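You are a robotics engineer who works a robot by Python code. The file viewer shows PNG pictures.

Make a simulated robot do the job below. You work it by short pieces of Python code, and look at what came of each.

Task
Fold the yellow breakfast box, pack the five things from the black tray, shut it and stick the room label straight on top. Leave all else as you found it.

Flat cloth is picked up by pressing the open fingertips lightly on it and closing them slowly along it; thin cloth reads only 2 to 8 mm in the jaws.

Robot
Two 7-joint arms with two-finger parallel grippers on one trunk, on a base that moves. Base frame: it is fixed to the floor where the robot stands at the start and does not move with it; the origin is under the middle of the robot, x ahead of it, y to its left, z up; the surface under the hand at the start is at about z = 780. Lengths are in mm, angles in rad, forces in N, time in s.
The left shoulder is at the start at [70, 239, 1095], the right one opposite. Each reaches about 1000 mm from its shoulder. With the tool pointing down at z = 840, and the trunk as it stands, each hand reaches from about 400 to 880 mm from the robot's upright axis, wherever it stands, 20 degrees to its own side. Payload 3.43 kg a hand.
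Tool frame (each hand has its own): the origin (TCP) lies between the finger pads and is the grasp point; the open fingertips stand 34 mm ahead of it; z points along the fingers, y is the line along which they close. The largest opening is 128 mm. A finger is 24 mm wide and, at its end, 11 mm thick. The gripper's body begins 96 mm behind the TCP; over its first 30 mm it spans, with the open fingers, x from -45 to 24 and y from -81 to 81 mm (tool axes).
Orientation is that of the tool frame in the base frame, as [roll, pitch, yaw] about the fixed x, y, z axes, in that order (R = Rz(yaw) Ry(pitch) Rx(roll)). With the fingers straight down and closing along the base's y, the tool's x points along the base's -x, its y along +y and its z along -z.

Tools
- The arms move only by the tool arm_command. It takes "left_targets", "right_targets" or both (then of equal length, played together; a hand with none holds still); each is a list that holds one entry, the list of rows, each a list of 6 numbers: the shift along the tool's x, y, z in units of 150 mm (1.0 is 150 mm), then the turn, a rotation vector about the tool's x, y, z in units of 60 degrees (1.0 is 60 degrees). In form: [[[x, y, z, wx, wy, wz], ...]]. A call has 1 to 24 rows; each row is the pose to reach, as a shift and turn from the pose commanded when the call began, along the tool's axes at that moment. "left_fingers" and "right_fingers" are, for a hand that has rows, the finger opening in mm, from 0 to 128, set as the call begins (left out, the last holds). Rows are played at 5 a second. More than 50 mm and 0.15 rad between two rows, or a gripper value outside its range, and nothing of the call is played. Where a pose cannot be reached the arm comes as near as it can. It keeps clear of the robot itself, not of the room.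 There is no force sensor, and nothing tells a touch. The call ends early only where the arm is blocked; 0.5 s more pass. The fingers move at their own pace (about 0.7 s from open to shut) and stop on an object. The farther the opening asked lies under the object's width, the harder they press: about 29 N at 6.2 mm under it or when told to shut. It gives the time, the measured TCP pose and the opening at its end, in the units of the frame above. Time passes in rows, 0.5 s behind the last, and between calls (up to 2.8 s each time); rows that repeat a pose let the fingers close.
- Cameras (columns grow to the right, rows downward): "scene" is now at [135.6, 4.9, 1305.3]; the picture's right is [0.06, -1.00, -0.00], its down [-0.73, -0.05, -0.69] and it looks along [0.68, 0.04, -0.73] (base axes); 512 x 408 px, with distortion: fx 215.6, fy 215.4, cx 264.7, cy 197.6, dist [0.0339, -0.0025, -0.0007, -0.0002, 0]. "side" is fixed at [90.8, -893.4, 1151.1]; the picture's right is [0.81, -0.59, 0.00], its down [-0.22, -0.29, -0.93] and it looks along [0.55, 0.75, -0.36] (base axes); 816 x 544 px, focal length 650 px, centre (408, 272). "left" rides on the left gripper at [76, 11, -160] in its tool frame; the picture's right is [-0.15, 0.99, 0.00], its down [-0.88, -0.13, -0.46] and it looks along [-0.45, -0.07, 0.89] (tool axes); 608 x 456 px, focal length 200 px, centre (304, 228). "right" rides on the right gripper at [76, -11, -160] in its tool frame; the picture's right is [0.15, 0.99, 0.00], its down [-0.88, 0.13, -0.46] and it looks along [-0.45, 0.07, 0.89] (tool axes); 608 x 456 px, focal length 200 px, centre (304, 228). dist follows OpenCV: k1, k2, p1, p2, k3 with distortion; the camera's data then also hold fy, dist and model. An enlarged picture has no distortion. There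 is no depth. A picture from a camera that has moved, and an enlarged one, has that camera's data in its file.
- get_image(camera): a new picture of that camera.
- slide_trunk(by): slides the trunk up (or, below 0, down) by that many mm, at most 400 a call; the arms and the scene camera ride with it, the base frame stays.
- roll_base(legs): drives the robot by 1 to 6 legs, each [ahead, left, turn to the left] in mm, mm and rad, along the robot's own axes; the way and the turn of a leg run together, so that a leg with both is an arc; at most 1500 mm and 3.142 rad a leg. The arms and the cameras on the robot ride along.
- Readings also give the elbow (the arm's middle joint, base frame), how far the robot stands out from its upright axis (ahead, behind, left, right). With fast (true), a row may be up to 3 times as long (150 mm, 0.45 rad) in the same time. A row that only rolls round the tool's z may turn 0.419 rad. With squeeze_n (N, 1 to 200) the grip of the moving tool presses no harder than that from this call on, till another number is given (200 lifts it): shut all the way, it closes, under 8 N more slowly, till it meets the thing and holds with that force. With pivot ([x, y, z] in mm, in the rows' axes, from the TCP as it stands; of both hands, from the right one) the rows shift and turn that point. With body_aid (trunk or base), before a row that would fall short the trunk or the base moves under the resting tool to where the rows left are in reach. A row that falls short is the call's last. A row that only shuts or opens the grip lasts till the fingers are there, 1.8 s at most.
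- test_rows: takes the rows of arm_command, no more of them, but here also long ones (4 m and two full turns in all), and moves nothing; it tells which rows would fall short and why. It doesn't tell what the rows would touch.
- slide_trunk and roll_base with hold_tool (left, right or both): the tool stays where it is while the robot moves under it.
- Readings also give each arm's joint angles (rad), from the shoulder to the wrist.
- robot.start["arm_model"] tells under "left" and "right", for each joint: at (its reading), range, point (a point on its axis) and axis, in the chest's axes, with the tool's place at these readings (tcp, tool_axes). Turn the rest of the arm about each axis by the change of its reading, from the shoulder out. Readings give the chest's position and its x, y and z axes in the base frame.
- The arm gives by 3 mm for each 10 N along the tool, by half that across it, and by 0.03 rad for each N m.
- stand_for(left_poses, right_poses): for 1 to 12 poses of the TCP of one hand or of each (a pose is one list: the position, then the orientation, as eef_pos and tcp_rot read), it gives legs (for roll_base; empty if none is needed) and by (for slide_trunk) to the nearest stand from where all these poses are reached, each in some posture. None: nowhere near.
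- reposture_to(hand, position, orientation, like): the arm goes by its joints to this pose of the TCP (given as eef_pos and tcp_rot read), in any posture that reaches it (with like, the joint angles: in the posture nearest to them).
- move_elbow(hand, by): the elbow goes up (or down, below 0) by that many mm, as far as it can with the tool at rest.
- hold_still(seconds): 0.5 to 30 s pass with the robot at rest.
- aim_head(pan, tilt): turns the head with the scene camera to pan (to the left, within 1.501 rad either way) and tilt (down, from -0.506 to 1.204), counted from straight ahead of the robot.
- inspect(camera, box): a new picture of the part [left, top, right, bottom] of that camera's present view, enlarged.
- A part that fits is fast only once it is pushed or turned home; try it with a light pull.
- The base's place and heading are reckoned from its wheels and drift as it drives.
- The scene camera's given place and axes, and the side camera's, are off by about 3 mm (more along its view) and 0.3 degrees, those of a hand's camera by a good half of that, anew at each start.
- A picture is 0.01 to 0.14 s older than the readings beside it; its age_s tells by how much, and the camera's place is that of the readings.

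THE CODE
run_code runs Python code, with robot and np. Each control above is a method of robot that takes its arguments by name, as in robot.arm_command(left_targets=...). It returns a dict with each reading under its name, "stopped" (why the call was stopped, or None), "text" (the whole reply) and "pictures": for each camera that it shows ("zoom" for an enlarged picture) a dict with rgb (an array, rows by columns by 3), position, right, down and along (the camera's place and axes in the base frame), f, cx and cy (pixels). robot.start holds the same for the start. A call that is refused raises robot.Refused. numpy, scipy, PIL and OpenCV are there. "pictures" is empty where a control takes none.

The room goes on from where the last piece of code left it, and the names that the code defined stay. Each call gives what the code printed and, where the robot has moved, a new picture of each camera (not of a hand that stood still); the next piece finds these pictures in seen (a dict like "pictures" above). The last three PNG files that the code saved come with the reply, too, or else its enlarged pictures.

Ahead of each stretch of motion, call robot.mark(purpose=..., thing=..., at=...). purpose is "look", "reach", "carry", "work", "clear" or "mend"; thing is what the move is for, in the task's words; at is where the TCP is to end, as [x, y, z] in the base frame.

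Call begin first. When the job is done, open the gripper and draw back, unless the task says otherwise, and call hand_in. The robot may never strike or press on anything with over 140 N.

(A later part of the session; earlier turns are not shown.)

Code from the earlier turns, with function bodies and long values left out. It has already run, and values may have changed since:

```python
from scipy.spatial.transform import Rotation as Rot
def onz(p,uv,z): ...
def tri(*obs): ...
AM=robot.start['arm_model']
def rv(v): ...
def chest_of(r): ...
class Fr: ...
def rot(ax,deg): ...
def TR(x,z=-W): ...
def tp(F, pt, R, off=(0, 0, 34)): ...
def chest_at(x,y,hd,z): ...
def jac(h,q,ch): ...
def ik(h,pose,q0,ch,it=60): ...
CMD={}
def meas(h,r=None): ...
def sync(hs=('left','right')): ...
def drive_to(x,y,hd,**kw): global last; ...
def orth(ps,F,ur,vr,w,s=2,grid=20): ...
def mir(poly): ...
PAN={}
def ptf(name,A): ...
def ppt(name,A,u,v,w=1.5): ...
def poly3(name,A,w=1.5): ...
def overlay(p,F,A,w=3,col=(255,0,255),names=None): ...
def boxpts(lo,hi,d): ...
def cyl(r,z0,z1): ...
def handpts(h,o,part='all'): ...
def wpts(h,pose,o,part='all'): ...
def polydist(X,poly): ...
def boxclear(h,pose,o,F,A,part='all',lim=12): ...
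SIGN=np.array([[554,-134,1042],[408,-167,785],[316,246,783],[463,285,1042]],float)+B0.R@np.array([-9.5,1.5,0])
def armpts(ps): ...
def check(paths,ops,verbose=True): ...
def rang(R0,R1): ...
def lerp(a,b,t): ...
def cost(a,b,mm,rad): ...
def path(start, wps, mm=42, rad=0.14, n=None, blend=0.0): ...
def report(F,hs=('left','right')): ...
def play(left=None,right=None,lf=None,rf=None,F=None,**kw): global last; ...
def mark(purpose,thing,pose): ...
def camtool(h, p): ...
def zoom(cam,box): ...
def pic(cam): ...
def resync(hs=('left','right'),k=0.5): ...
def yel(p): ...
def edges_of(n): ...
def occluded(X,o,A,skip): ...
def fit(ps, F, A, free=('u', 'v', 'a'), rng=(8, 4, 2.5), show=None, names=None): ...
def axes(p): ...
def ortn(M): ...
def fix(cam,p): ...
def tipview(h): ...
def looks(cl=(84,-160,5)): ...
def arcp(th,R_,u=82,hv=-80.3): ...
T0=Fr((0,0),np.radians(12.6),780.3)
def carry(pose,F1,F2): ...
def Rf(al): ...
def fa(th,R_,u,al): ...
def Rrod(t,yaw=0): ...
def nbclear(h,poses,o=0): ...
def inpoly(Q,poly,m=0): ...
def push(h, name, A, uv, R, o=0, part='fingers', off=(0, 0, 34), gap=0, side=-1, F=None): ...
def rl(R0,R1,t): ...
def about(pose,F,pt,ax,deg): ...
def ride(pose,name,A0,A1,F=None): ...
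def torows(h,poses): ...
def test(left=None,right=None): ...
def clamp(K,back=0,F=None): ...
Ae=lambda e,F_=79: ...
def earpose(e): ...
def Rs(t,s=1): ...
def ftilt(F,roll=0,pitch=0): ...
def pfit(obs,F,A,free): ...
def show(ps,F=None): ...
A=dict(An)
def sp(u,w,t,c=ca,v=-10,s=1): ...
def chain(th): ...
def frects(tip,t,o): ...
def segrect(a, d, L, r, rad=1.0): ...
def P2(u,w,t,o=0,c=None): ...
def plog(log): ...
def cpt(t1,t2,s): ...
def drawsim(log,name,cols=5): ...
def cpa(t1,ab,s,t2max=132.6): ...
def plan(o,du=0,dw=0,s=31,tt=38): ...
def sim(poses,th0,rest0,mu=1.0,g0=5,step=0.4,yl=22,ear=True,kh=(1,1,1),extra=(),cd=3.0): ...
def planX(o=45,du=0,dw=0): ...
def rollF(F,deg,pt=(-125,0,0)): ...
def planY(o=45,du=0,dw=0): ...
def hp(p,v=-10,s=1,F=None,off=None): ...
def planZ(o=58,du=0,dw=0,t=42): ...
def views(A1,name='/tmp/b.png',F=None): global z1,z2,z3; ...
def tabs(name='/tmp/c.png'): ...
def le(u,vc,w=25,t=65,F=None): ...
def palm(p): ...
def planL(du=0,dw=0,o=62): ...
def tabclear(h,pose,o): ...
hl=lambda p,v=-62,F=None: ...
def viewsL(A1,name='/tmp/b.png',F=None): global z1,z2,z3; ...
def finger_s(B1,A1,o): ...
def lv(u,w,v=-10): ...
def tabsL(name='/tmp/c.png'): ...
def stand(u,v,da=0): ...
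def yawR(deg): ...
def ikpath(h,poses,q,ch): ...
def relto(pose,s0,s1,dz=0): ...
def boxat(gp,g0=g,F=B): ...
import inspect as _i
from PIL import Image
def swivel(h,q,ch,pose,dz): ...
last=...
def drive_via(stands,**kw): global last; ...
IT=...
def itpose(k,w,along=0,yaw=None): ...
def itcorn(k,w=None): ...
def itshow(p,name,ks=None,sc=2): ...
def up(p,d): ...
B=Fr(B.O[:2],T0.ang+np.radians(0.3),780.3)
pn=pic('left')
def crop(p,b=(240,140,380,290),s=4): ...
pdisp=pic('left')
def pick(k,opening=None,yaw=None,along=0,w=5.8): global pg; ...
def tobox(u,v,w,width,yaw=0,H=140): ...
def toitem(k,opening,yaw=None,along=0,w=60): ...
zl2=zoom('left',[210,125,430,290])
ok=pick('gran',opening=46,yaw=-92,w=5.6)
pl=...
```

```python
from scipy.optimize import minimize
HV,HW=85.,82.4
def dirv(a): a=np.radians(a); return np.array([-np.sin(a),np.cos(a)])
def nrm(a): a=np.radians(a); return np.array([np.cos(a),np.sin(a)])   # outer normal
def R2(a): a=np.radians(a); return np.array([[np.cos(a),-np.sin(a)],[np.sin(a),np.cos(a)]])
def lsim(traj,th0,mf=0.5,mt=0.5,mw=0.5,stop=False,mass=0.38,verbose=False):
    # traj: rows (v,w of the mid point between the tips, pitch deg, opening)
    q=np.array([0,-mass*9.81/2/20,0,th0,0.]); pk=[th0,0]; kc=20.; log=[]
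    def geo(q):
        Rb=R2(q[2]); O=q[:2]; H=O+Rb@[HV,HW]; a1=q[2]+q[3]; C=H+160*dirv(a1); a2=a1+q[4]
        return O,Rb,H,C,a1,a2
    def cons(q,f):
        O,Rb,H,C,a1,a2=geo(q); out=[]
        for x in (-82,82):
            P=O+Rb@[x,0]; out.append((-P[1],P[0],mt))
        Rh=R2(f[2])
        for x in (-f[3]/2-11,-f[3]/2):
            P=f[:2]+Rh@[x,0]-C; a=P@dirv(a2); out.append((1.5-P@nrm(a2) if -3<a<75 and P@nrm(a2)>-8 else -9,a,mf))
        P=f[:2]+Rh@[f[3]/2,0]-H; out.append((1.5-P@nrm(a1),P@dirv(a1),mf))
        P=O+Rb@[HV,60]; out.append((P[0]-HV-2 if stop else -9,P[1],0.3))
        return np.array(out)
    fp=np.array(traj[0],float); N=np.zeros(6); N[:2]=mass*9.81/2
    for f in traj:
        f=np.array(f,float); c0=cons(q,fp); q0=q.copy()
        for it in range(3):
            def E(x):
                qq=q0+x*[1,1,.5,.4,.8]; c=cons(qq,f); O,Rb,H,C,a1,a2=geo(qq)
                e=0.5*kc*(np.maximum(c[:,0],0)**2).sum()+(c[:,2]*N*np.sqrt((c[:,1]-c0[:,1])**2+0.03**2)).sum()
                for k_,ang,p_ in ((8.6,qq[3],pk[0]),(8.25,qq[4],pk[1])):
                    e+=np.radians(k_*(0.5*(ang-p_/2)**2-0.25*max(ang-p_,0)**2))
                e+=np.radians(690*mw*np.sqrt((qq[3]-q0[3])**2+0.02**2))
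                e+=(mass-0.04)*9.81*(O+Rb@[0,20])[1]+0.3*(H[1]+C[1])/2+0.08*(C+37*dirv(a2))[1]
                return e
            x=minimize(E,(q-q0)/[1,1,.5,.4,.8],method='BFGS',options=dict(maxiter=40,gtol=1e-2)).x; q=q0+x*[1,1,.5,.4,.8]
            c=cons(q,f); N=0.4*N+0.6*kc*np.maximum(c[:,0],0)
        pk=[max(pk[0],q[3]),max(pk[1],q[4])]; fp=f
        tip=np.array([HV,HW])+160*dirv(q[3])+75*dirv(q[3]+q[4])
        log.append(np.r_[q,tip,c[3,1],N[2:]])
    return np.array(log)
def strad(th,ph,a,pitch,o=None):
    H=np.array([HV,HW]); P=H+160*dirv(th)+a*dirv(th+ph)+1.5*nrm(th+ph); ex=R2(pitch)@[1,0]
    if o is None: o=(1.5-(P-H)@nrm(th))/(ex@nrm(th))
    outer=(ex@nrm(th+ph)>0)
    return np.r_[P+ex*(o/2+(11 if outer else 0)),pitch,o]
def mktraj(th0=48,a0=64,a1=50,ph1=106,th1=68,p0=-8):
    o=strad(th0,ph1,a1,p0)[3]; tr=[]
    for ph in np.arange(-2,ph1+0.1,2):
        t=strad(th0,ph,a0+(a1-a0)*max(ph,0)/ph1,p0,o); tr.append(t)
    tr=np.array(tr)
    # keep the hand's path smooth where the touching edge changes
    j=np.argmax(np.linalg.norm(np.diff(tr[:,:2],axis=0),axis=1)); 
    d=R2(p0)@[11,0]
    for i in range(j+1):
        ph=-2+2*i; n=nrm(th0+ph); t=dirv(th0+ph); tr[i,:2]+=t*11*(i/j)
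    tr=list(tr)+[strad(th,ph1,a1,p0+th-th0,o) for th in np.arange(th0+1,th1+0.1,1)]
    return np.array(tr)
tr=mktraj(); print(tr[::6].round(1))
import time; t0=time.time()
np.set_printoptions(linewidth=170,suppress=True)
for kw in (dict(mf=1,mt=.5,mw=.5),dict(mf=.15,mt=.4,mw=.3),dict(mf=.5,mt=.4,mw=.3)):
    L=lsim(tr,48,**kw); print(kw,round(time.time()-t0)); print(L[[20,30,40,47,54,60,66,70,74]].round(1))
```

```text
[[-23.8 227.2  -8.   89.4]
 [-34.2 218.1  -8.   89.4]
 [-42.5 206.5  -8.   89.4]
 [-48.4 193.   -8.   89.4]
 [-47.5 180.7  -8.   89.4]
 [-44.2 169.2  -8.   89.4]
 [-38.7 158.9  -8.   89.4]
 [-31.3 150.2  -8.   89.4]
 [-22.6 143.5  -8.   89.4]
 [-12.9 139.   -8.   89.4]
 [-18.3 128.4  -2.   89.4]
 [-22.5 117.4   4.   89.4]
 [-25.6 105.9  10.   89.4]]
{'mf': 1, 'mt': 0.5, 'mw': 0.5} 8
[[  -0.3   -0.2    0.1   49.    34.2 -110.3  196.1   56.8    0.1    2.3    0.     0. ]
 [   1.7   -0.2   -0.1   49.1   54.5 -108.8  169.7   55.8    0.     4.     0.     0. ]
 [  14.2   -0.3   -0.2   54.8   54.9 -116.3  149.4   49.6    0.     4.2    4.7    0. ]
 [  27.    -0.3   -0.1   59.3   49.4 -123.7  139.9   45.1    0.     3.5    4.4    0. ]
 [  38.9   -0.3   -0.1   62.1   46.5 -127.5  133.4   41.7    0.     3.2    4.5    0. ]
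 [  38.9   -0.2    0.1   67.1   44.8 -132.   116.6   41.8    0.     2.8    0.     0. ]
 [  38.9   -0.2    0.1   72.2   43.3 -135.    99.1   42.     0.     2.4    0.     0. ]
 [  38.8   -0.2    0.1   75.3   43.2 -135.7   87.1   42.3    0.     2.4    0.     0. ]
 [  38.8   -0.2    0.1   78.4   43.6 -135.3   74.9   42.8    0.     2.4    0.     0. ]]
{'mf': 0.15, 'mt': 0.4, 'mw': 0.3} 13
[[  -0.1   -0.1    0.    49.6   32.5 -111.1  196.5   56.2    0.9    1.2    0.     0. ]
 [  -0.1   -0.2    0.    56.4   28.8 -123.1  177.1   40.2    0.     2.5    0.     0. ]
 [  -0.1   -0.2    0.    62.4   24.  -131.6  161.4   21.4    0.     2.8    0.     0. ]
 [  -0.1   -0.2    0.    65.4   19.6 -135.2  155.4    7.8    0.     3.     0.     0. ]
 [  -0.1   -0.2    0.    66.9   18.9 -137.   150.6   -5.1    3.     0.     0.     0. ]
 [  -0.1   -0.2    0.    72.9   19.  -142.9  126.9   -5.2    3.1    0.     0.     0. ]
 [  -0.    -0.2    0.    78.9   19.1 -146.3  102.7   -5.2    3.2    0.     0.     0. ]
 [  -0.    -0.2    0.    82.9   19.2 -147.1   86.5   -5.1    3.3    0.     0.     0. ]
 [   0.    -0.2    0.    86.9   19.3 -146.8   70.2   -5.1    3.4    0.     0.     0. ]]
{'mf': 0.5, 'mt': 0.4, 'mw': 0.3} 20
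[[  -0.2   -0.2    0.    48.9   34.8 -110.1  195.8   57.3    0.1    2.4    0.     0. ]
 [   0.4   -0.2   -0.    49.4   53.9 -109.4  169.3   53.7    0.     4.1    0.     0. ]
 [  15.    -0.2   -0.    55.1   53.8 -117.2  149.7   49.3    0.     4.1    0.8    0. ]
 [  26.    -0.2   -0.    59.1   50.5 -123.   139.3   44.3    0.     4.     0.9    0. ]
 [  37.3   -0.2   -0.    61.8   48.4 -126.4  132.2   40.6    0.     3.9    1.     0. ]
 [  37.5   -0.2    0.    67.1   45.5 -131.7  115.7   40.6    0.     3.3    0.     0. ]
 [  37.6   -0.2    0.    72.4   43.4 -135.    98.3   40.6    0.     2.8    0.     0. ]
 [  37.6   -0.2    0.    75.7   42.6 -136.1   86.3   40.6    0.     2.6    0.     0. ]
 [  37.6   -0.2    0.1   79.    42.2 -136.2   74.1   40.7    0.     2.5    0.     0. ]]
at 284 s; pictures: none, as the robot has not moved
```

```python
src=_i.getsource(lsim).replace("def lsim(traj,th0,","def lsim2(traj,th0,ph0,pk0,").replace("th0,0.]); pk=[th0,0]","th0,ph0]); pk=list(pk0)").replace("for it in range(3)","for it in range(4)")
exec(src)
def stageB(th0,ph1,a1,p0,th1=68,hold=8):
    o=strad(th0,ph1,a1,p0)[3]
    return np.array([strad(th0,ph1,a1,p0,o)]*hold+[strad(th,ph1,a1,p0+th-th0,o) for th in np.arange(th0+1,th1+0.1,1)])
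tr=stageB(42,106,50,-12); print(tr[[0,-1]].round(1))
for kw in (dict(mf=1,mt=.5,mw=.5),dict(mf=.5,mt=.4,mw=.3),dict(mf=.5,mt=.5,mw=.6),dict(mf=.2,mt=.4,mw=.4),dict(mf=.1,mt=.4,mw=.3,stop=True)):
    L=lsim2(tr,42,106,(42,106),**kw); print(kw); print(L[[7,15,22,27,30,33]].round(1))
```

```text
[[ -8.2 150.9 -12.   85. ]
 [-28.8 103.1  14.   85. ]]
{'mf': 1, 'mt': 0.5, 'mw': 0.5}
[[  0.6  -0.2  -0.1  42.2 104.6 -63.5 138.3  49.9   0.    8.5   4.1   0. ]
 [  0.8  -0.2  -0.1  50.1 104.5 -70.  117.3  49.9   0.    8.5   4.4   0. ]
 [  0.9  -0.2  -0.   57.1 104.3 -73.2  98.3  50.    0.    8.4   4.8   0. ]
 [  1.1  -0.2  -0.   62.  104.2 -74.2  84.5  50.    0.    8.4   5.    0. ]
 [  1.1  -0.2  -0.   65.  104.1 -74.1  76.3  50.    0.    8.4   5.1   0. ]
 [  1.2  -0.2  -0.   68.  104.1 -73.7  68.   50.    0.    8.4   5.1   0. ]]
{'mf': 0.5, 'mt': 0.4, 'mw': 0.3}
[[  0.9  -0.2  -0.1  42.3 104.3 -64.  138.3  49.8   0.    8.5   5.7   0. ]
 [  1.1  -0.2  -0.1  50.2 104.  -70.5 117.2  49.8   0.    8.5   5.7   0. ]
 [  1.4  -0.2  -0.1  57.2 103.7 -74.   98.1  49.7   0.    8.4   5.9   0. ]
 [  1.7  -0.2  -0.1  62.2 103.5 -75.1  84.3  49.7   0.    8.4   6.1   0. ]
 [  1.8  -0.2  -0.1  65.2 103.3 -75.2  76.   49.7   0.    8.4   6.2   0. ]
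 [  2.1  -0.2  -0.   68.2 103.  -75.   67.7  49.6   0.    8.3   6.4   0. ]]
{'mf': 0.5, 'mt': 0.5, 'mw': 0.6}
[[  0.5  -0.2  -0.1  42.1 104.6 -63.5 138.3  50.    0.    8.5   4.    0. ]
 [  0.7  -0.3  -0.1  50.1 104.5 -69.9 117.4  50.    0.    8.5   4.7   0. ]
 [  0.9  -0.3  -0.1  57.  104.3 -73.2  98.4  50.1   0.    8.4   5.4   0. ]
 [  1.   -0.3  -0.   62.  104.2 -74.1  84.7  50.1   0.    8.4   5.8   0. ]
 [  1.1  -0.3  -0.   65.  104.1 -74.2  76.4  50.1   0.    8.4   5.9   0. ]
 [  1.2  -0.3  -0.   68.  104.  -73.8  68.2  50.1   0.    8.4   6.1   0. ]]
{'mf': 0.2, 'mt': 0.4, 'mw': 0.4}
[[  1.   -0.3  -0.1  42.3 104.1 -64.2 138.2  49.8   0.    8.5   5.4   0. ]
 [  1.3  -0.3  -0.1  50.3 103.8 -70.8 117.1  49.7   0.    8.4   5.6   0. ]
 [  1.7  -0.3  -0.1  57.3 103.4 -74.5  98.   49.6   0.    8.4   6.2   0. ]
 [  2.1  -0.3  -0.1  62.3 102.9 -75.9  84.1  49.5   0.    8.3   6.8   0. ]
 [  2.5  -0.3  -0.1  65.4 102.4 -76.3  75.8  49.4   0.    8.3   7.3   0. ]
 [  3.1  -0.3  -0.1  68.4 101.7 -76.6  67.4  49.3   0.    8.2   7.7   0. ]]
{'mf': 0.1, 'mt': 0.4, 'mw': 0.3, 'stop': True}
[[  1.1  -0.3  -0.1  42.4 103.9 -64.5 138.   49.5   0.    8.5   4.5   0. ]
 [  1.9  -0.3  -0.1  50.7 103.  -72.  116.6  49.1   0.    8.4   4.8   0.9]
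 [  2.1  -0.2  -0.1  57.6 102.9 -75.2  97.5  49.    0.    8.4   3.6   3.7]
 [  2.2  -0.2  -0.1  62.5 102.8 -76.   83.7  49.1   0.    8.3   3.2   4.8]
 [  2.2  -0.2  -0.   65.4 102.8 -75.8  75.5  49.2   0.    8.3   3.2   5.3]
 [  2.2  -0.2  -0.   68.4 102.8 -75.3  67.3  49.2   0.    8.3   3.2   5.8]]
at 284 s; pictures: none, as the robot has not moved
```

```python
print(PAN['wL'])
def wingpose(h,A,d,s,beta,cam,back=0,F=None):
    F=F or B; sg=1 if h=='right' else -1; n='wR' if sg>0 else 'wL'
    Rn,tn=ptf(n,A); dh=np.array([sg,0,0.]); sh=np.array([0,1.,0]); b=np.radians(beta)
    z=-(np.sin(b)*dh+np.cos(b)*sh); x=cam*(np.cos(b)*dh-np.sin(b)*sh); R=np.c_[x,np.cross(z,x),z]
    P=np.array([sg*(115+d),163+s,1.5])-z*back
    return tp(F,Rn@P+tn,Rn@R)
def AA(th,wg,ph=0,K=None):
    a=dict(A); 
    if K is not None: a['K']=K
    a.update(lid=th+90-a['K'],wL=wg,wR=wg,tuck=ph); return a
def seq1(h,d,s,beta,cam):
    out=[wingpose(h,AA(-6,0),d,s,beta,cam,b) for b in (70,35,0)]
    out+=[wingpose(h,AA(-6,w),d,s,beta,cam) for w in np.linspace(0,95,13)[1:]]
    out+=[wingpose(h,AA(t,95),d,s,beta,cam) for t in np.linspace(-6,42,8)[1:]]
    return out
np.set_printoptions(precision=2)
for h,d,s,beta in (('right',65.4,89,30),('left',50,98,10),('left',50,98,0)):
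  for cam in (1,-1):
    for dz in (0,-120,-220):
        ch=chest_of(last); ch=(ch[0]+np.array([0,0,dz]),ch[1]); q=np.array(last[h+'_joint angles'])
        sq=seq1(h,d,s,beta,cam); st=(CMD[h][0]+np.array([0,0,0]),CMD[h][1]); es=[]; sg=1e9; qs=[]
        for p in path(st,[sq[0]])+sq:
            q,e,ps=ik(h,p,q,ch,40); es.append(e); qs.append(q); sg=min(sg,polydist(armpts(ps),SIGN).min()-52)
        print(h,beta,cam,dz,'err',round(max(es[-len(sq):]),1),'sign',round(sg),qs[-len(sq)+2],qs[-8],qs[-1])
print(np.array(AM['right']['range']).T,np.array(AM['left']['range']).T)
```

```text
('lid', (-115, 0), (0, 1), [(-115, 165), (-130, 168.5), (-146, 178), (-162, 194), (-175, 212), (-187, 233), (-187, 290), (-115, 316)])
right 30 1 0 err 267.7 sign 196 [ 1.63  0.46 -2.57  0.99 -2.86 -0.95 -2.01] [ 1.61  0.56 -2.19  1.94 -2.27  1.04 -1.38] [ 1.33  0.1  -2.57  1.95 -2.86  1.84 -0.37]
right 30 1 -120 err 336.0 sign 223 [ 1.53  0.89 -1.77  1.9  -1.77  0.88 -3.  ] [ 1.71  0.66 -1.96  2.05 -2.06  1.24 -1.55] [ 1.55  0.14 -2.57  2.25 -2.86  1.94 -0.39]
right 30 1 -220 err 341.0 sign 250 [ 1.14  0.73 -0.79  1.77 -1.6   1.7  -3.  ] [ 1.43  0.69 -1.31  2.07 -2.    1.71 -1.78] [ 1.76  0.2  -2.57  2.46 -2.86  1.94 -0.42]
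right 30 -1 0 err 133.4 sign 196 [ 1.38  0.65 -1.84  1.03 -0.92  1.12 -1.42] [ 1.57  0.58 -2.13  1.94 -2.27  1.08  1.72] [ 1.33  0.1  -2.57  1.95 -2.86  1.84  2.78]
right 30 -1 -120 err 94.1 sign 223 [ 1.57  0.72 -1.86  1.19 -0.91  1.22 -1.28] [ 1.88  0.58 -2.2   2.05 -2.02  1.07  1.69] [ 1.55  0.14 -2.57  2.25 -2.86  1.94  2.75]
right 30 -1 -220 err 56.3 sign 250 [ 1.72  0.74 -1.84  1.22 -0.88  1.34 -1.2 ] [ 2.12  0.57 -2.23  2.07 -1.77  1.04  1.58] [ 1.76  0.2  -2.57  2.46 -2.86  1.94  2.72]
left 10 1 0 err 0.1 sign 44 [ 1.4   0.36 -1.74  1.17  1.71 -1.23 -0.77] [ 1.47  0.27 -1.86  1.49  1.42 -1.24  1.37] [ 1.25  0.21 -2.22  1.96  0.16 -1.61  2.31]
left 10 1 -120 err 0.1 sign 44 [ 1.53  0.4  -1.65  1.28  1.76 -1.4  -0.7 ] [ 1.64  0.31 -1.79  1.57  1.57 -1.37  1.37] [ 1.49  0.21 -2.17  2.19  0.38 -1.69  2.34]
left 10 1 -220 err 0.1 sign 43 [ 1.64  0.41 -1.55  1.28  1.81 -1.56 -0.67] [ 1.77  0.32 -1.72  1.57  1.69 -1.48  1.34] [ 1.7   0.23 -2.07  2.32  0.6  -1.7   2.34]
left 10 -1 0 err 543.0 sign 52 [ 1.37  0.36 -1.68  1.17  1.67 -1.27  2.37] [ 1.87  0.06 -2.57  1.46  2.86 -0.38  3.  ] [ 0.02  0.   -0.63  1.96  2.61  1.23  0.72]
left 10 -1 -120 err 679.8 sign 20 [ 1.55  0.4  -1.68  1.28  1.78 -1.39  2.44] [ 2.13  0.03 -2.57  1.54  2.86 -0.55  3.  ] [-1.15  2.57  0.3   2.38  2.86  1.2  -3.  ]
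left 10 -1 -220 err 1162.0 sign 14 [ 1.7   0.4  -1.67  1.28  1.89 -1.49  2.45] [ 2.3   0.01 -2.57  1.52  2.86 -0.75  3.  ] [ 0.01  2.42 -0.18  2.5   2.45  0.75 -0.83]
left 0 1 0 err 0.1 sign 75 [ 1.43  0.26 -1.81  1.12  1.65 -1.33 -0.7 ] [ 1.46  0.23 -1.85  1.3   1.65 -1.3   1.16] [ 1.33  0.24 -2.19  1.97  0.36 -1.44  2.27]
left 0 1 -120 err 0.1 sign 73 [ 1.57  0.31 -1.71  1.23  1.7  -1.5  -0.65] [ 1.63  0.27 -1.78  1.39  1.76 -1.43  1.19] [ 1.57  0.26 -2.12  2.17  0.58 -1.51  2.27]
left 0 1 -220 err 0.1 sign 70 [ 1.68  0.31 -1.62  1.23  1.75 -1.65 -0.64] [ 1.75  0.27 -1.71  1.38  1.85 -1.56  1.19] [ 1.76  0.29 -2.01  2.27  0.8  -1.52  2.23]
left 0 -1 0 err 426.6 sign 3 [ 1.4   0.27 -1.74  1.12  1.59 -1.37  2.44] [ 1.78  0.03 -2.57  1.21  2.86 -0.73  3.  ] [-1.15  2.57  0.42  2.31  2.86  1.12  2.65]
left 0 -1 -120 err 377.9 sign -24 [ 1.58  0.31 -1.73  1.23  1.72 -1.49  2.49] [ 2.02  0.02 -2.57  1.3   2.86 -0.87  3.  ] [ 1.68  0.29 -2.57  2.27  2.86  1.3   2.71]
left 0 -1 -220 err 397.2 sign 24 [ 1.73  0.31 -1.72  1.23  1.83 -1.59  2.49] [ 2.18 -0.   -2.57  1.27  2.86 -1.06  3.  ] [ 2.15  0.16 -2.57  2.39  2.86  0.98  3.  ]
[[-1.15 -0.4  -2.57  0.03 -2.86 -2.01 -3.  ]
 [ 2.97  2.57  2.57  2.51  2.86  2.01  3.  ]] [[-1.15 -0.4  -2.57  0.03 -2.86 -2.01 -3.  ]
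 [ 2.97  2.57  2.57  2.51  2.86  2.01  3.  ]]
at 284 s; pictures: none, as the robot has not moved
```

```python
h='right'
for dz in (0,-100):
  ch=chest_of(last); ch=(ch[0]+np.array([0,0,dz]),ch[1])
  for cam in (1,-1):
    for de in (-100,-150,-200,-250,-300,-350):
        q,_,_=ik(h,CMD[h],np.array(last[h+'_joint angles']),ch); q=swivel(h,q,ch,CMD[h],de); qa=q.copy()
        sq=seq1(h,65.4,89,30,cam); es=[]; qs=[]; el=[]
        for p in path(CMD[h],[sq[0]])+sq:
            q,e,ps=ik(h,p,q,ch,40); es.append(e); qs.append(q); el.append(T0.inv(ps[3]))
        print(dz,cam,de,'err',round(max(es[-len(sq):]),1),qa,qs[-len(sq)+2],qs[-8],qs[-1],el[-1].round())
```

```text
0 1 -100 err 267.8 [ 1.34  0.81 -1.36  1.3  -1.74  1.57 -1.11] [ 1.63  0.46 -2.57  0.99 -2.86 -0.95 -2.01] [ 1.61  0.56 -2.19  1.94 -2.27  1.04 -1.38] [ 1.33  0.1  -2.57  1.95 -2.86  1.84 -0.37] [675. 602. 486.]
0 1 -150 err 267.8 [ 1.16  0.76 -1.01  1.3  -1.93  1.74 -1.15] [ 1.63  0.46 -2.57  0.99 -2.86 -0.95 -2.01] [ 1.61  0.56 -2.19  1.94 -2.27  1.04 -1.38] [ 1.33  0.1  -2.57  1.95 -2.86  1.84 -0.37] [675. 602. 486.]
0 1 -200 err 267.8 [ 1.    0.65 -0.67  1.3  -2.17  1.91 -1.25] [ 1.63  0.46 -2.57  0.99 -2.86 -0.95 -2.01] [ 1.61  0.56 -2.19  1.94 -2.27  1.04 -1.38] [ 1.33  0.1  -2.57  1.95 -2.86  1.84 -0.37] [675. 602. 486.]
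0 1 -250 err 267.8 [ 0.94  0.57 -0.47  1.3  -2.35  2.01 -1.34] [ 1.63  0.46 -2.57  0.99 -2.86 -0.95 -2.01] [ 1.61  0.56 -2.19  1.94 -2.27  1.04 -1.38] [ 1.33  0.1  -2.57  1.95 -2.86  1.84 -0.37] [675. 602. 486.]
0 1 -300 err 267.8 [ 0.94  0.57 -0.47  1.3  -2.35  2.01 -1.34] [ 1.63  0.46 -2.57  0.99 -2.86 -0.95 -2.01] [ 1.61  0.56 -2.19  1.94 -2.27  1.04 -1.38] [ 1.33  0.1  -2.57  1.95 -2.86  1.84 -0.37] [675. 602. 486.]
0 1 -350 err 267.8 [ 0.94  0.57 -0.47  1.3  -2.35  2.01 -1.34] [ 1.63  0.46 -2.57  0.99 -2.86 -0.95 -2.01] [ 1.61  0.56 -2.19  1.94 -2.27  1.04 -1.38] [ 1.33  0.1  -2.57  1.95 -2.86  1.84 -0.37] [675. 602. 486.]
0 -1 -100 err 133.4 [ 1.34  0.81 -1.36  1.3  -1.74  1.57 -1.11] [ 1.1   0.64 -1.21  1.03 -1.39  1.37 -1.3 ] [ 0.96  0.65 -1.28  1.94 -2.46  1.53  1.26] [ 1.33  0.1  -2.57  1.95 -2.86  1.84  2.78] [676. 602. 486.]
0 -1 -150 err 133.4 [ 1.16  0.76 -1.01  1.3  -1.93  1.74 -1.15] [ 0.96  0.57 -0.86  1.03 -1.64  1.54 -1.29] [ 0.68  0.52 -0.87  1.94 -2.63  1.71  0.99] [ 1.33  0.1  -2.57  1.95 -2.86  1.84  2.78] [676. 602. 486.]
0 -1 -200 err 133.4 [ 1.    0.65 -0.67  1.3  -2.17  1.91 -1.25] [ 0.86  0.46 -0.51  1.03 -1.93  1.72 -1.33] [ 0.53  0.38 -0.62  1.94 -2.79  1.81  0.76] [ 1.33  0.1  -2.57  1.95 -2.86  1.84  2.78] [676. 602. 486.]
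0 -1 -250 err 133.4 [ 0.94  0.57 -0.47  1.3  -2.35  2.01 -1.34] [ 0.82  0.37 -0.29  1.03 -2.13  1.83 -1.38] [ 0.56  0.42 -0.68  1.94 -2.75  1.79  0.82] [ 1.33  0.1  -2.57  1.95 -2.86  1.84  2.78] [676. 602. 486.]
0 -1 -300 err 133.4 [ 0.94  0.57 -0.47  1.3  -2.35  2.01 -1.34] [ 0.82  0.37 -0.29  1.03 -2.13  1.83 -1.38] [ 0.56  0.42 -0.68  1.94 -2.75  1.79  0.82] [ 1.33  0.1  -2.57  1.95 -2.86  1.84  2.78] [676. 602. 486.]
0 -1 -350 err 133.4 [ 0.94  0.57 -0.47  1.3  -2.35  2.01 -1.34] [ 0.82  0.37 -0.29  1.03 -2.13  1.83 -1.38] [ 0.56  0.42 -0.68  1.94 -2.75  1.79  0.82] [ 1.33  0.1  -2.57  1.95 -2.86  1.84  2.78] [676. 602. 486.]
-100 1 -100 err 326.6 [ 1.49  0.82 -1.35  1.32 -1.67  1.71 -1.09] [ 1.8   0.79 -2.29  1.89 -1.86  0.48 -3.  ] [ 1.61  0.67 -1.88  2.04 -2.12  1.28 -1.57] [ 1.51  0.13 -2.57  2.2  -2.86  1.93 -0.38] [692. 617. 464.]
-100 1 -150 err 326.2 [ 1.3   0.76 -1.    1.32 -1.87  1.89 -1.13] [ 1.82  0.78 -2.32  1.89 -1.86  0.46 -3.  ] [ 1.61  0.67 -1.88  2.04 -2.12  1.28 -1.57] [ 1.51  0.13 -2.57  2.2  -2.86  1.93 -0.38] [692. 617. 464.]
-100 1 -200 err 326.3 [ 1.2   0.7  -0.77  1.32 -2.03  2.01 -1.18] [ 1.81  0.78 -2.31  1.89 -1.86  0.46 -3.  ] [ 1.61  0.67 -1.88  2.04 -2.12  1.28 -1.57] [ 1.51  0.13 -2.57  2.2  -2.86  1.93 -0.38] [692. 617. 464.]
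-100 1 -250 err 326.3 [ 1.2   0.7  -0.77  1.32 -2.03  2.01 -1.18] [ 1.81  0.78 -2.31  1.89 -1.86  0.46 -3.  ] [ 1.61  0.67 -1.88  2.04 -2.12  1.28 -1.57] [ 1.51  0.13 -2.57  2.2  -2.86  1.93 -0.38] [692. 617. 464.]
-100 1 -300 err 326.3 [ 1.2   0.7  -0.77  1.32 -2.03  2.01 -1.18] [ 1.81  0.78 -2.31  1.89 -1.86  0.46 -3.  ] [ 1.61  0.67 -1.88  2.04 -2.12  1.28 -1.57] [ 1.51  0.13 -2.57  2.2  -2.86  1.93 -0.38] [692. 617. 464.]
-100 1 -350 err 326.3 [ 1.2   0.7  -0.77  1.32 -2.03  2.01 -1.18] [ 1.81  0.78 -2.31  1.89 -1.86  0.46 -3.  ] [ 1.61  0.67 -1.88  2.04 -2.12  1.28 -1.57] [ 1.51  0.13 -2.57  2.2  -2.86  1.93 -0.38] [692. 617. 464.]
-100 -1 -100 err 101.2 [ 1.49  0.82 -1.35  1.32 -1.67  1.71 -1.09] [ 1.22  0.7  -1.21  1.17 -1.35  1.47 -1.16] [ 1.19  0.68 -1.33  2.04 -2.25  1.62  1.34] [ 1.51  0.13 -2.57  2.2  -2.86  1.93  2.76] [692. 617. 464.]
-100 -1 -150 err 101.2 [ 1.3   0.76 -1.    1.32 -1.87  1.89 -1.13] [ 1.06  0.63 -0.84  1.17 -1.59  1.66 -1.14] [ 0.89  0.56 -0.91  2.04 -2.43  1.86  1.1 ] [ 1.51  0.13 -2.57  2.2  -2.86  1.93  2.76] [692. 617. 464.]
-100 -1 -200 err 101.2 [ 1.2   0.7  -0.77  1.32 -2.03  2.01 -1.18] [ 0.97  0.54 -0.59  1.17 -1.77  1.8  -1.16] [ 0.79  0.49 -0.76  2.04 -2.52  1.95  0.98] [ 1.51  0.13 -2.57  2.2  -2.86  1.93  2.76] [692. 617. 464.]
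-100 -1 -250 err 101.2 [ 1.2   0.7  -0.77  1.32 -2.03  2.01 -1.18] [ 0.97  0.54 -0.59  1.17 -1.77  1.8  -1.16] [ 0.79  0.49 -0.76  2.04 -2.52  1.95  0.98] [ 1.51  0.13 -2.57  2.2  -2.86  1.93  2.76] [692. 617. 464.]
-100 -1 -300 err 101.2 [ 1.2   0.7  -0.77  1.32 -2.03  2.01 -1.18] [ 0.97  0.54 -0.59  1.17 -1.77  1.8  -1.16] [ 0.79  0.49 -0.76  2.04 -2.52  1.95  0.98] [ 1.51  0.13 -2.57  2.2  -2.86  1.93  2.76] [692. 617. 464.]
-100 -1 -350 err 101.2 [ 1.2   0.7  -0.77  1.32 -2.03  2.01 -1.18] [ 0.97  0.54 -0.59  1.17 -1.77  1.8  -1.16] [ 0.79  0.49 -0.76  2.04 -2.52  1.95  0.98] [ 1.51  0.13 -2.57  2.2  -2.86  1.93  2.76] [692. 617. 464.]
at 284 s; pictures: none, as the robot has not moved
```

```python
def scan(h,d,s,beta,cam,dz=0,de=0,st=None):
    ch=chest_of(last); ch=(ch[0]+np.array([0,0,dz]),ch[1]); sq=seq1(h,d,s,beta,cam)
    q=np.array(last[h+'_joint angles'])
    for p in path(CMD[h],[sq[0]]): q,e,ps=ik(h,p,q,ch,40)
    if de: q=swivel(h,q,ch,sq[0],de)
    es=[];qs=[];sg=[];hs=[]
    for p in sq:
        q,e,ps=ik(h,p,q,ch,40); es.append(e); qs.append(q); sg.append(polydist(armpts(ps),SIGN).min()-52); hs.append(polydist(wpts(h,p,3),SIGN).min())
    print(h,beta,cam,dz,de,'err',round(max(es),1),'sign',round(min(sg)),np.argmin(sg),round(min(hs)),np.argmin(hs),qs[2],qs[-8],qs[-1],T0.inv(ps[3]).round(),T0.inv(ps[5]).round())
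for beta in (0,-5,-10):
    for dz in (0,-100): scan('right',55,100,beta,-1,dz)
for beta,d,s in ((30,65.4,89),(25,68,90)):
  for dz in (0,-100):
    for de in (0,-80,80): scan('left',d,s,beta,1,dz,de)
print([T0.inv(x).round() for x in SIGN])
```

```text
right 0 -1 0 0 err 28.0 sign 305 21 279 21 [ 1.56  0.46 -2.07  1.18 -1.31  1.19 -0.94] [ 1.68  0.42 -2.23  1.44 -1.27  1.05  0.95] [ 1.23  0.67 -2.04  2.1  -2.86  1.3   1.95] [894. 520. 483.] [591. 533. 334.]
right 0 -1 -100 0 err 0.0 sign 308 21 279 21 [ 1.71  0.5  -2.04  1.27 -1.25  1.31 -0.91] [ 1.85  0.44 -2.22  1.52 -1.16  1.15  0.94] [ 1.7   0.53 -2.44  2.3  -2.82  1.28  2.32] [850. 572. 539.] [597. 519. 321.]
right -5 -1 0 0 err 0.3 sign 313 21 280 21 [ 1.57  0.42 -2.1   1.18 -1.35  1.22 -0.88] [ 1.64  0.39 -2.2   1.33 -1.17  1.14  0.85] [ 1.35  0.64 -2.19  2.1  -2.86  1.21  2.05] [885. 538. 517.] [599. 537. 336.]
right -5 -1 -100 0 err 0.0 sign 313 21 280 21 [ 1.73  0.46 -2.07  1.27 -1.3   1.34 -0.86] [ 1.82  0.42 -2.2   1.42 -1.08  1.23  0.85] [ 1.75  0.53 -2.44  2.27 -2.7   1.16  2.26] [852. 569. 558.] [599. 537. 336.]
right -10 -1 0 0 err 0.0 sign 320 21 282 21 [ 1.58  0.37 -2.13  1.17 -1.39  1.26 -0.83] [ 1.61  0.36 -2.17  1.21 -1.1   1.24  0.75] [ 1.54  0.53 -2.41  2.07 -2.75  1.06  2.2 ] [848. 572. 579.] [601. 556. 349.]
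right -10 -1 -100 0 err 0.0 sign 320 21 282 21 [ 1.73  0.41 -2.1   1.27 -1.33  1.38 -0.82] [ 1.78  0.39 -2.18  1.31 -1.01  1.33  0.78] [ 1.8   0.53 -2.44  2.24 -2.57  1.05  2.19] [852. 566. 575.] [601. 556. 349.]
left 30 1 0 0 err 0.1 sign -39 21 78 20 [ 1.27  0.52 -1.61  1.17  1.92 -1.08 -1.05] [ 1.29  0.34 -1.73  1.81  0.82 -1.43  1.69] [ 0.96  0.2  -2.18  1.77 -0.33 -1.82  2.22] [113. 537. 358.] [390. 442. 189.]
left 30 1 0 -80 err 0.0 sign -20 18 78 20 [ 1.02  0.47 -1.08  1.17  1.54 -1.36 -1.  ] [ 0.84  0.28 -1.14  1.8   0.49 -1.76  1.26] [ 0.54  0.34 -1.6   1.77 -0.72 -1.54  1.76] [ 60. 413. 260.] [390. 442. 189.]
left 30 1 0 80 err 0.1 sign 13 21 78 20 [ 1.51  0.45 -2.13  1.17  2.4  -0.84 -1.24] [ 1.59  0.23 -2.15  1.81  0.98 -1.12  1.94] [ 1.17 -0.01 -2.52  1.77  0.   -1.88  2.6 ] [194. 583. 426.] [390. 442. 189.]
left 30 1 -100 0 err 0.1 sign -27 21 78 20 [ 1.39  0.58 -1.55  1.3   1.92 -1.19 -0.92] [ 1.49  0.35 -1.73  1.9   1.02 -1.48  1.72] [ 1.17  0.19 -2.2   2.04 -0.16 -1.98  2.22] [118. 583. 332.] [390. 442. 189.]
left 30 1 -100 -80 err 0.1 sign -49 19 78 20 [ 1.13  0.52 -1.06  1.3   1.6  -1.46 -0.86] [ 1.07  0.3  -1.19  1.9   0.72 -1.87  1.39] [ 0.83  0.34 -1.79  2.04 -0.49 -1.83  1.78] [ 59. 500. 231.] [390. 442. 189.]
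left 30 1 -100 80 err 0.1 sign 31 21 78 20 [ 1.64  0.52 -2.04  1.3   2.32 -0.95 -1.08] [ 1.91  0.17 -2.27  1.9   1.22 -0.98  1.97] [ 1.42 -0.07 -2.54  2.04  0.21 -1.96  2.71] [221. 615. 425.] [390. 442. 189.]
left 25 1 0 0 err 0.1 sign -27 21 77 21 [ 1.31  0.5  -1.65  1.19  1.86 -1.11 -0.97] [ 1.35  0.33 -1.78  1.76  0.97 -1.36  1.66] [ 1.03  0.19 -2.21  1.83 -0.2  -1.79  2.27] [116. 553. 380.] [388. 447. 210.]
left 25 1 0 -80 err 0.1 sign -20 19 77 21 [ 1.06  0.46 -1.14  1.19  1.49 -1.38 -0.94] [ 0.91  0.29 -1.17  1.76  0.63 -1.75  1.29] [ 0.61  0.35 -1.64  1.83 -0.58 -1.58  1.76] [ 56. 434. 275.] [388. 447. 210.]
left 25 1 0 80 err 0.1 sign 29 21 77 21 [ 1.54  0.43 -2.15  1.19  2.31 -0.86 -1.14] [ 1.69  0.17 -2.26  1.76  1.16 -0.97  1.89] [ 1.23 -0.01 -2.53  1.83  0.09 -1.81  2.63] [198. 593. 448.] [388. 447. 210.]
left 25 1 -100 0 err 0.1 sign -16 21 77 21 [ 1.42  0.55 -1.58  1.3   1.87 -1.23 -0.86] [ 1.54  0.35 -1.76  1.85  1.15 -1.42  1.67] [ 1.26  0.16 -2.25  2.08  0.01 -1.93  2.33] [130. 599. 367.] [388. 447. 210.]
left 25 1 -100 -80 err 0.1 sign -50 20 77 21 [ 1.17  0.5  -1.1   1.3   1.55 -1.51 -0.82] [ 1.11  0.31 -1.19  1.85  0.84 -1.86  1.39] [ 0.87  0.34 -1.78  2.08 -0.36 -1.84  1.79] [ 58. 512. 244.] [388. 447. 210.]
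left 25 1 -100 80 err 0.1 sign 42 21 77 21 [ 1.67  0.49 -2.06  1.3   2.25 -0.98 -1.01] [ 2.03  0.06 -2.44  1.85  1.46 -0.75  1.87] [ 1.48 -0.07 -2.53  2.08  0.29 -1.87  2.74] [223. 619. 449.] [388. 447. 210.]
[array([242., 511., 262.]), array([242., 362.,   5.]), array([-181.,  362.,    3.]), array([-187.,  514.,  262.])]
at 284 s; pictures: none, as the robot has not moved
```

```python
def chs(du,dv,dz):
    ch=chest_of(last); return (ch[0]+T0.R@np.array([du,dv,dz]),ch[1])
def seq1(h,d,s,beta,cam,th=42):
    out=[wingpose(h,AA(-6,0),d,s,beta,cam,b) for b in (70,35,0)]
    out+=[wingpose(h,AA(-6,w),d,s,beta,cam) for w in np.linspace(0,95,13)[1:]]
    out+=[wingpose(h,AA(t,95),d,s,beta,cam) for t in np.linspace(-6,th,8)[1:]]
    return out
def scan(h,d,s,beta,cam,du=0,dv=0,dz=0,de=0,th=42):
    ch=chs(du,dv,dz); sq=seq1(h,d,s,beta,cam,th); st=(CMD[h][0]+T0.R@np.array([du,dv,dz]),CMD[h][1])
    q=np.array(last[h+'_joint angles'])
    for p in path(st,[sq[0]]): q,e,ps=ik(h,p,q,ch,40)
    if de: q=swivel(h,q,ch,sq[0],de)
    es=[];qs=[];sg=[]
    for p in sq:
        q,e,ps=ik(h,p,q,ch,40); es.append(e); qs.append(q); sg.append(polydist(armpts(ps),SIGN).min()-52)
    print(h,beta,(du,dv,dz),de,'err',round(max(es),1),'sign',round(min(sg)),np.argmin(sg),qs[2],qs[-8],qs[-1],T0.inv(ps[3]).round())
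for du,dv,dz in ((100,0,0),(150,0,0),(150,-50,-100),(200,-30,-50)):
    for de in (0,50,100): scan('left',65.4,89,30,1,du,dv,dz,de)
    scan('right',55,100,-10,-1,du,dv,dz)
for de in (110,130): 
    for dz in (0,-60): scan('left',65.4,89,30,1,0,0,dz,de,40)
```

```text
left 30 (100, 0, 0) 0 err 0.1 sign -24 21 [ 1.27  0.65 -1.6   1.13  1.99 -1.14 -1.22] [ 1.29  0.57 -1.74  1.92  0.8  -1.36  1.6 ] [ 0.88  0.48 -2.07  1.89 -0.53 -1.69  2.14] [ 99. 493. 354.]
left 30 (100, 0, 0) 50 err 0.1 sign -14 21 [ 1.44  0.62 -1.97  1.13  2.29 -0.99 -1.33] [ 1.56  0.48 -2.12  1.92  0.89 -1.13  1.82] [ 1.09  0.33 -2.39  1.89 -0.32 -1.81  2.41] [154. 553. 403.]
left 30 (100, 0, 0) 100 err 0.1 sign -13 21 [ 1.59  0.53 -2.35  1.13  2.67 -0.87 -1.53] [ 1.57  0.47 -2.13  1.92  0.89 -1.12  1.83] [ 1.09  0.33 -2.4   1.89 -0.32 -1.82  2.42] [155. 555. 405.]
right -10 (100, 0, 0) 0 err 0.0 sign 320 21 [ 1.56  0.2  -2.11  1.1  -1.36  1.29 -0.74] [ 1.58  0.19 -2.15  1.13 -1.06  1.25  0.85] [ 1.6   0.2  -2.48  2.   -2.62  1.07  2.43] [817. 617. 602.]
left 30 (150, 0, 0) 0 err 0.1 sign -9 21 [ 1.26  0.7  -1.6   1.08  2.03 -1.19 -1.32] [ 1.3   0.68 -1.75  1.96  0.8  -1.31  1.55] [ 0.83  0.62 -2.    1.92 -0.61 -1.59  2.11] [ 98. 462. 359.]
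left 30 (150, 0, 0) 50 err 0.1 sign -14 21 [ 1.45  0.67 -2.    1.08  2.34 -1.04 -1.44] [ 1.6   0.57 -2.19  1.96  0.86 -1.06  1.79] [ 1.07  0.47 -2.37  1.92 -0.43 -1.75  2.39] [149. 533. 407.]
left 30 (150, 0, 0) 100 err 0.1 sign -15 21 [ 1.61  0.57 -2.41  1.08  2.75 -0.92 -1.65] [ 1.59  0.58 -2.16  1.96  0.86 -1.08  1.77] [ 1.06  0.48 -2.35  1.92 -0.44 -1.74  2.37] [144. 529. 405.]
right -10 (150, 0, 0) 0 err 0.0 sign 320 21 [ 1.55  0.1  -2.1   1.03 -1.34  1.31 -0.72] [ 1.57  0.09 -2.13  1.06 -1.04  1.26  0.88] [ 1.63  0.03 -2.51  1.94 -2.54  1.04  2.52] [798. 623. 616.]
left 30 (150, -50, -100) 0 err 0.1 sign -17 21 [ 1.4   0.62 -1.54  0.92  2.04 -1.38 -1.32] [ 1.55  0.66 -1.8   1.89  1.05 -1.29  1.46] [ 1.11  0.64 -2.07  2.1  -0.4  -1.63  2.09] [ 90. 467. 343.]
left 30 (150, -50, -100) 50 err 0.1 sign 3 21 [ 1.58  0.59 -2.01  0.92  2.42 -1.22 -1.44] [ 1.95  0.46 -2.4   1.89  1.19 -0.85  1.7 ] [ 1.42  0.4  -2.53  2.1  -0.18 -1.76  2.51] [174. 543. 429.]
left 30 (150, -50, -100) 100 err 0.1 sign 1 21 [ 1.73  0.49 -2.48  0.92  2.86 -1.12 -1.64] [ 1.96  0.44 -2.42  1.89  1.19 -0.82  1.71] [ 1.41  0.41 -2.52  2.1  -0.19 -1.76  2.49] [170. 541. 426.]
right -10 (150, -50, -100) 0 err 0.0 sign 320 21 [ 1.64  0.04 -2.05  0.8  -1.25  1.48 -0.89] [ 1.66  0.03 -2.09  0.85 -0.95  1.46  0.75] [ 1.88  0.05 -2.49  1.96 -2.32  0.88  2.39] [803. 560. 620.]
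left 30 (200, -30, -50) 0 err 0.1 sign 5 21 [ 1.33  0.69 -1.56  0.9   2.06 -1.34 -1.43] [ 1.44  0.77 -1.79  1.93  0.94 -1.24  1.43] [ 0.92  0.77 -1.97  2.03 -0.57 -1.5   2.08] [ 97. 426. 357.]
left 30 (200, -30, -50) 50 err 0.1 sign -5 21 [ 1.52  0.65 -2.06  0.9   2.46 -1.19 -1.57] [ 1.8   0.62 -2.33  1.93  1.01 -0.91  1.68] [ 1.21  0.61 -2.4   2.03 -0.43 -1.66  2.38] [147. 504. 416.]
left 30 (200, -30, -50) 100 err 0.1 sign -5 21 [ 1.66  0.56 -2.48  0.9   2.86 -1.11 -1.74] [ 1.81  0.62 -2.33  1.93  1.01 -0.91  1.68] [ 1.21  0.6  -2.4   2.03 -0.43 -1.66  2.38] [147. 504. 416.]
right -10 (200, -30, -50) 0 err 0.0 sign 320 21 [ 1.57 -0.04 -2.06  0.78 -1.27  1.43 -0.82] [ 1.58 -0.05 -2.08  0.82 -0.99  1.4   0.82] [ 1.79 -0.11 -2.51  1.87 -2.34  0.9   2.5 ] [788. 584. 629.]
left 30 (0, 0, 0) 110 err 0.1 sign 20 21 [ 1.59  0.4  -2.33  1.17  2.64 -0.77 -1.37] [ 1.6   0.22 -2.16  1.81  0.99 -1.12  1.94] [ 1.2   0.   -2.5   1.8   0.03 -1.85  2.6 ] [192. 588. 436.]
left 30 (0, 0, -60) 110 err 0.1 sign 25 21 [ 1.68  0.45 -2.27  1.26  2.56 -0.82 -1.26] [ 1.77  0.2  -2.21  1.87  1.12 -1.06  1.96] [ 1.33 -0.01 -2.5   1.96  0.13 -1.91  2.63] [199. 607. 429.]
left 30 (0, 0, 0) 130 err 0.1 sign 21 21 [ 1.64  0.35 -2.46  1.17  2.83 -0.74 -1.48] [ 1.6   0.22 -2.16  1.81  0.99 -1.11  1.95] [ 1.2  -0.   -2.51  1.8   0.04 -1.85  2.6 ] [193. 588. 437.]
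left 30 (0, 0, -60) 130 err 0.1 sign 25 21 [ 1.73  0.4  -2.4   1.26  2.72 -0.78 -1.36] [ 1.77  0.2  -2.21  1.87  1.12 -1.06  1.96] [ 1.33 -0.02 -2.5   1.96  0.13 -1.91  2.63] [200. 608. 429.]
at 284 s; pictures: none, as the robot has not moved
```

```python
def ikfree(h,pose,q,ch,it=30):
    q=np.array(q,float)
    for k in range(it):
        P,R,J,ps=jac(h,q,ch); e=np.r_[(pose[0]-P)/300,Rot.from_matrix(pose[1]@R.T).as_rotvec()]
        if np.linalg.norm(e)<2e-4: break
        if np.linalg.norm(e)>0.2: e*=0.2/np.linalg.norm(e)
        q+=J.T@np.linalg.solve(J@J.T+1e-4*np.eye(6),e)
    return q,ps,J
def swang(ps):
    a=ps[5]-ps[1]; a/=np.linalg.norm(a); e=ps[3]-ps[1]; e-=a*(e@a); dn=np.array([0,0,-1.]); dn-=a*(dn@a); dn/=np.linalg.norm(dn); rt=np.cross(dn,a)
    return np.degrees(np.arctan2(e@rt,e@dn))
def manifold(h,pose,q,ch):
    lo,hi=np.array(AM[h]['range']).T; out={}
    for sg in (1,-1):
        qq,ps,J=ikfree(h,pose,q,ch); n0=None
        for k in range(110):
            n=np.linalg.svd(J)[2][-1]; n=n*sg*np.sign(n[2]) if n0 is None else n*np.sign(n@n0); n0=n
            qq,ps,J=ikfree(h,pose,qq+0.07*n,ch,4); w=(qq+np.pi)%(2*np.pi)-np.pi
            if w[5]<0: w=w+[0,0,0,0,np.pi,-2*w[5],np.pi]; w=(w+np.pi)%(2*np.pi)-np.pi
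            bad=np.where((w<lo+0.05)|(w>hi-0.05))[0]
            out.setdefault(int(round(swang(ps)/10)),('-' if w[4]<0 else '+') if not len(bad) else str(bad[0]+1))
    return ''.join(out.get(i,' ') for i in range(-15,16))
def mapseq(sq,ch,h='right'):
    q=np.array(last[h+'_joint angles'])
    for p in path(CMD[h],[sq[0]]): q,_,_=ikfree(h,p,q,ch)
    for i,p in enumerate(sq):
        q,ps,_=ikfree(h,p,q,ch)
        if i in (2,8,14,16,18,19,20,21): print(i,manifold(h,p,q,ch),round(swang(ps)))
print('   '+'-150      -50  0    50   100 150')
for du,dv,dz in ((0,0,0),(0,0,-150),(-120,0,-100)):
    print(du,dv,dz); mapseq(seq1('right',65.4,89,30,-1),chs(du,dv,dz))
```

```text
-150      -50  0    50   100 150
0 0 0
2 3++++++++6655566--------------3 106
8 332222222225556--------------33 125
14 2222222222222555555-----------3 113
16 22222222222225555555555------33 112
18 2222222222225555555555555555533 112
19 2222222222225555+++++++55555533 112
20 222222222222555++++++++++++5533 113
21 22222222222255+++++++++++++++33 114
0 0 -150
2 3+++++6666655566666----------33 103
8 332222222225556666-----------33 113
14 222222222222265556666---------3 119
16 2222222222222655555----------33 120
18 2222222222222555555555555555533 121
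19 2222222222222555555555555555533 122
20 22222222222255555+++++555555533 123
21 222222222222555++++++++++++5533 125
-120 0 -100
2 +++++++666655566666-----------3 106
8 3+++++2+666555666-----------333 111
14 3222222222226555566----------33 115
16 322222222222555555-----------33 114
18 3322222222225555555555555555533 116
19 3322222222222555555555555555533 117
20 3322222222222555555555+++++++33 120
21 3322222222222--5555++++++++++33 122
at 284 s; pictures: none, as the robot has not moved
```

```python
h='right'; ch=chest_of(last); qa=np.array(last['right_joint angles'])
zw=zoom('scene',[300,130,512,230]); print('table back corner',T0.inv(onz(pic('scene'),(378,172),780.3)))
def flipq(q): return q+np.array([0,0,0,0,np.pi,-2*q[5],0])
def jpath(h,qa,qb,ch,n=13):
    out=[]
    for t in np.linspace(0,1,n):
        P,R,J,ps=jac(h,qa+(qb-qa)*t,ch); out.append((P,R))
    return out
def segd(P,a,b):
    t=np.clip((P-a)@(b-a)/((b-a)@(b-a)),0,1); return np.linalg.norm(P-a-t*(b-a))
for back,de in ((90,0),(150,0),(90,60),(200,0)):
    tg=wingpose(h,AA(-6,0),65.4,89,30,1,back)
    qb,e,_=ik(h,tg,flipq(qa),ch,100)
    if de: qb=swivel(h,qb,ch,tg,de)
    jp=jpath(h,qa,qb,ch)
    print(back,de,e,qb,'dev',round(max(segd(p[0],jp[0][0],jp[-1][0]) for p in jp)))
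    print([T0.inv(p[0]+p[1][:,2]*34).round().astype(int).tolist() for p in jp]); print([boxclear(h,p,26,B,AA(-6,0),lim=40) for p in jp])
    q=qb.copy(); es=[];qs=[]
    for p in seq1(h,65.4,89,30,1): q,e,ps=ik(h,p,q,ch,40); es.append(e); qs.append(q)
    print(round(max(es),1),qs[2],qs[14],qs[-1],T0.inv(ps[3]).round())
```

```text
table back corner [1011.86 1066.21    0.  ]
90 0 0.00010285929129889107 [ 1.49  0.72 -1.84  1.03  2.24 -1.25 -1.43] dev 269
[[820, 813, 276], [733, 841, 288], [669, 884, 325], [639, 938, 373], [646, 994, 415], [684, 1043, 438], [738, 1073, 433], [791, 1080, 400], [828, 1060, 348], [837, 1016, 292], [815, 955, 248], [769, 888, 231], [710, 825, 248]]
[{}, {}, {}, {}, {}, {}, {}, {}, {}, {}, {}, {}, {}]
0.1 [ 1.38  0.65 -1.85  1.03  2.23 -1.12 -1.42] [ 1.58  0.58 -2.14  1.94  0.87 -1.07  1.73] [ 1.05  0.5  -2.32  1.92 -0.48 -1.69  2.33] [836. 515. 402.]
150 0 0.03481878060792939 [ 1.57  0.74 -1.84  0.99  2.26 -1.35 -1.45] dev 265
[[820, 813, 276], [734, 846, 293], [674, 894, 336], [650, 952, 391], [665, 1010, 439], [711, 1058, 466], [773, 1086, 464], [832, 1088, 434], [870, 1064, 384], [878, 1018, 330], [852, 957, 289], [801, 892, 277], [740, 831, 300]]
[{}, {}, {}, {}, {}, {}, {}, {}, {}, {}, {}, {}, {}]
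0.1 [ 1.38  0.65 -1.86  1.03  2.24 -1.11 -1.42] [ 1.59  0.57 -2.15  1.94  0.87 -1.06  1.74] [ 1.06  0.5  -2.33  1.92 -0.47 -1.7   2.34] [834. 518. 404.]
90 60 0.00010285929129889107 [ 1.7   0.62 -2.37  1.03  2.7  -1.1  -1.63] dev 238
[[820, 813, 276], [734, 831, 284], [671, 867, 315], [641, 919, 354], [646, 975, 388], [681, 1025, 402], [734, 1057, 393], [788, 1061, 361], [826, 1038, 315], [838, 992, 268], [819, 933, 234], [772, 873, 225], [711, 825, 248]]
[{}, {}, {}, {}, {}, {}, {}, {}, {}, {}, {}, {}, {}]
0.1 [ 1.58  0.55 -2.35  1.03  2.7  -0.97 -1.64] [ 1.6   0.56 -2.18  1.94  0.87 -1.05  1.76] [ 1.07  0.48 -2.35  1.92 -0.46 -1.71  2.36] [830. 522. 407.]
200 0 0.06420405778227024 [ 1.63  0.75 -1.84  0.93  2.28 -1.45 -1.47] dev 262
[[820, 813, 276], [736, 851, 297], [679, 904, 345], [661, 966, 406], [683, 1025, 459], [737, 1072, 491], [806, 1097, 492], [869, 1095, 463], [909, 1067, 413], [913, 1019, 361], [883, 958, 323], [828, 895, 315], [765, 835, 343]]
[{}, {}, {}, {}, {}, {}, {}, {}, {}, {}, {}, {}, {}]
0.1 [ 1.39  0.65 -1.87  1.03  2.24 -1.11 -1.43] [ 1.59  0.57 -2.17  1.94  0.87 -1.06  1.75] [ 1.06  0.49 -2.34  1.92 -0.46 -1.7   2.35] [833. 519. 405.]
at 284 s; pictures: 1105_zoom.png
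```

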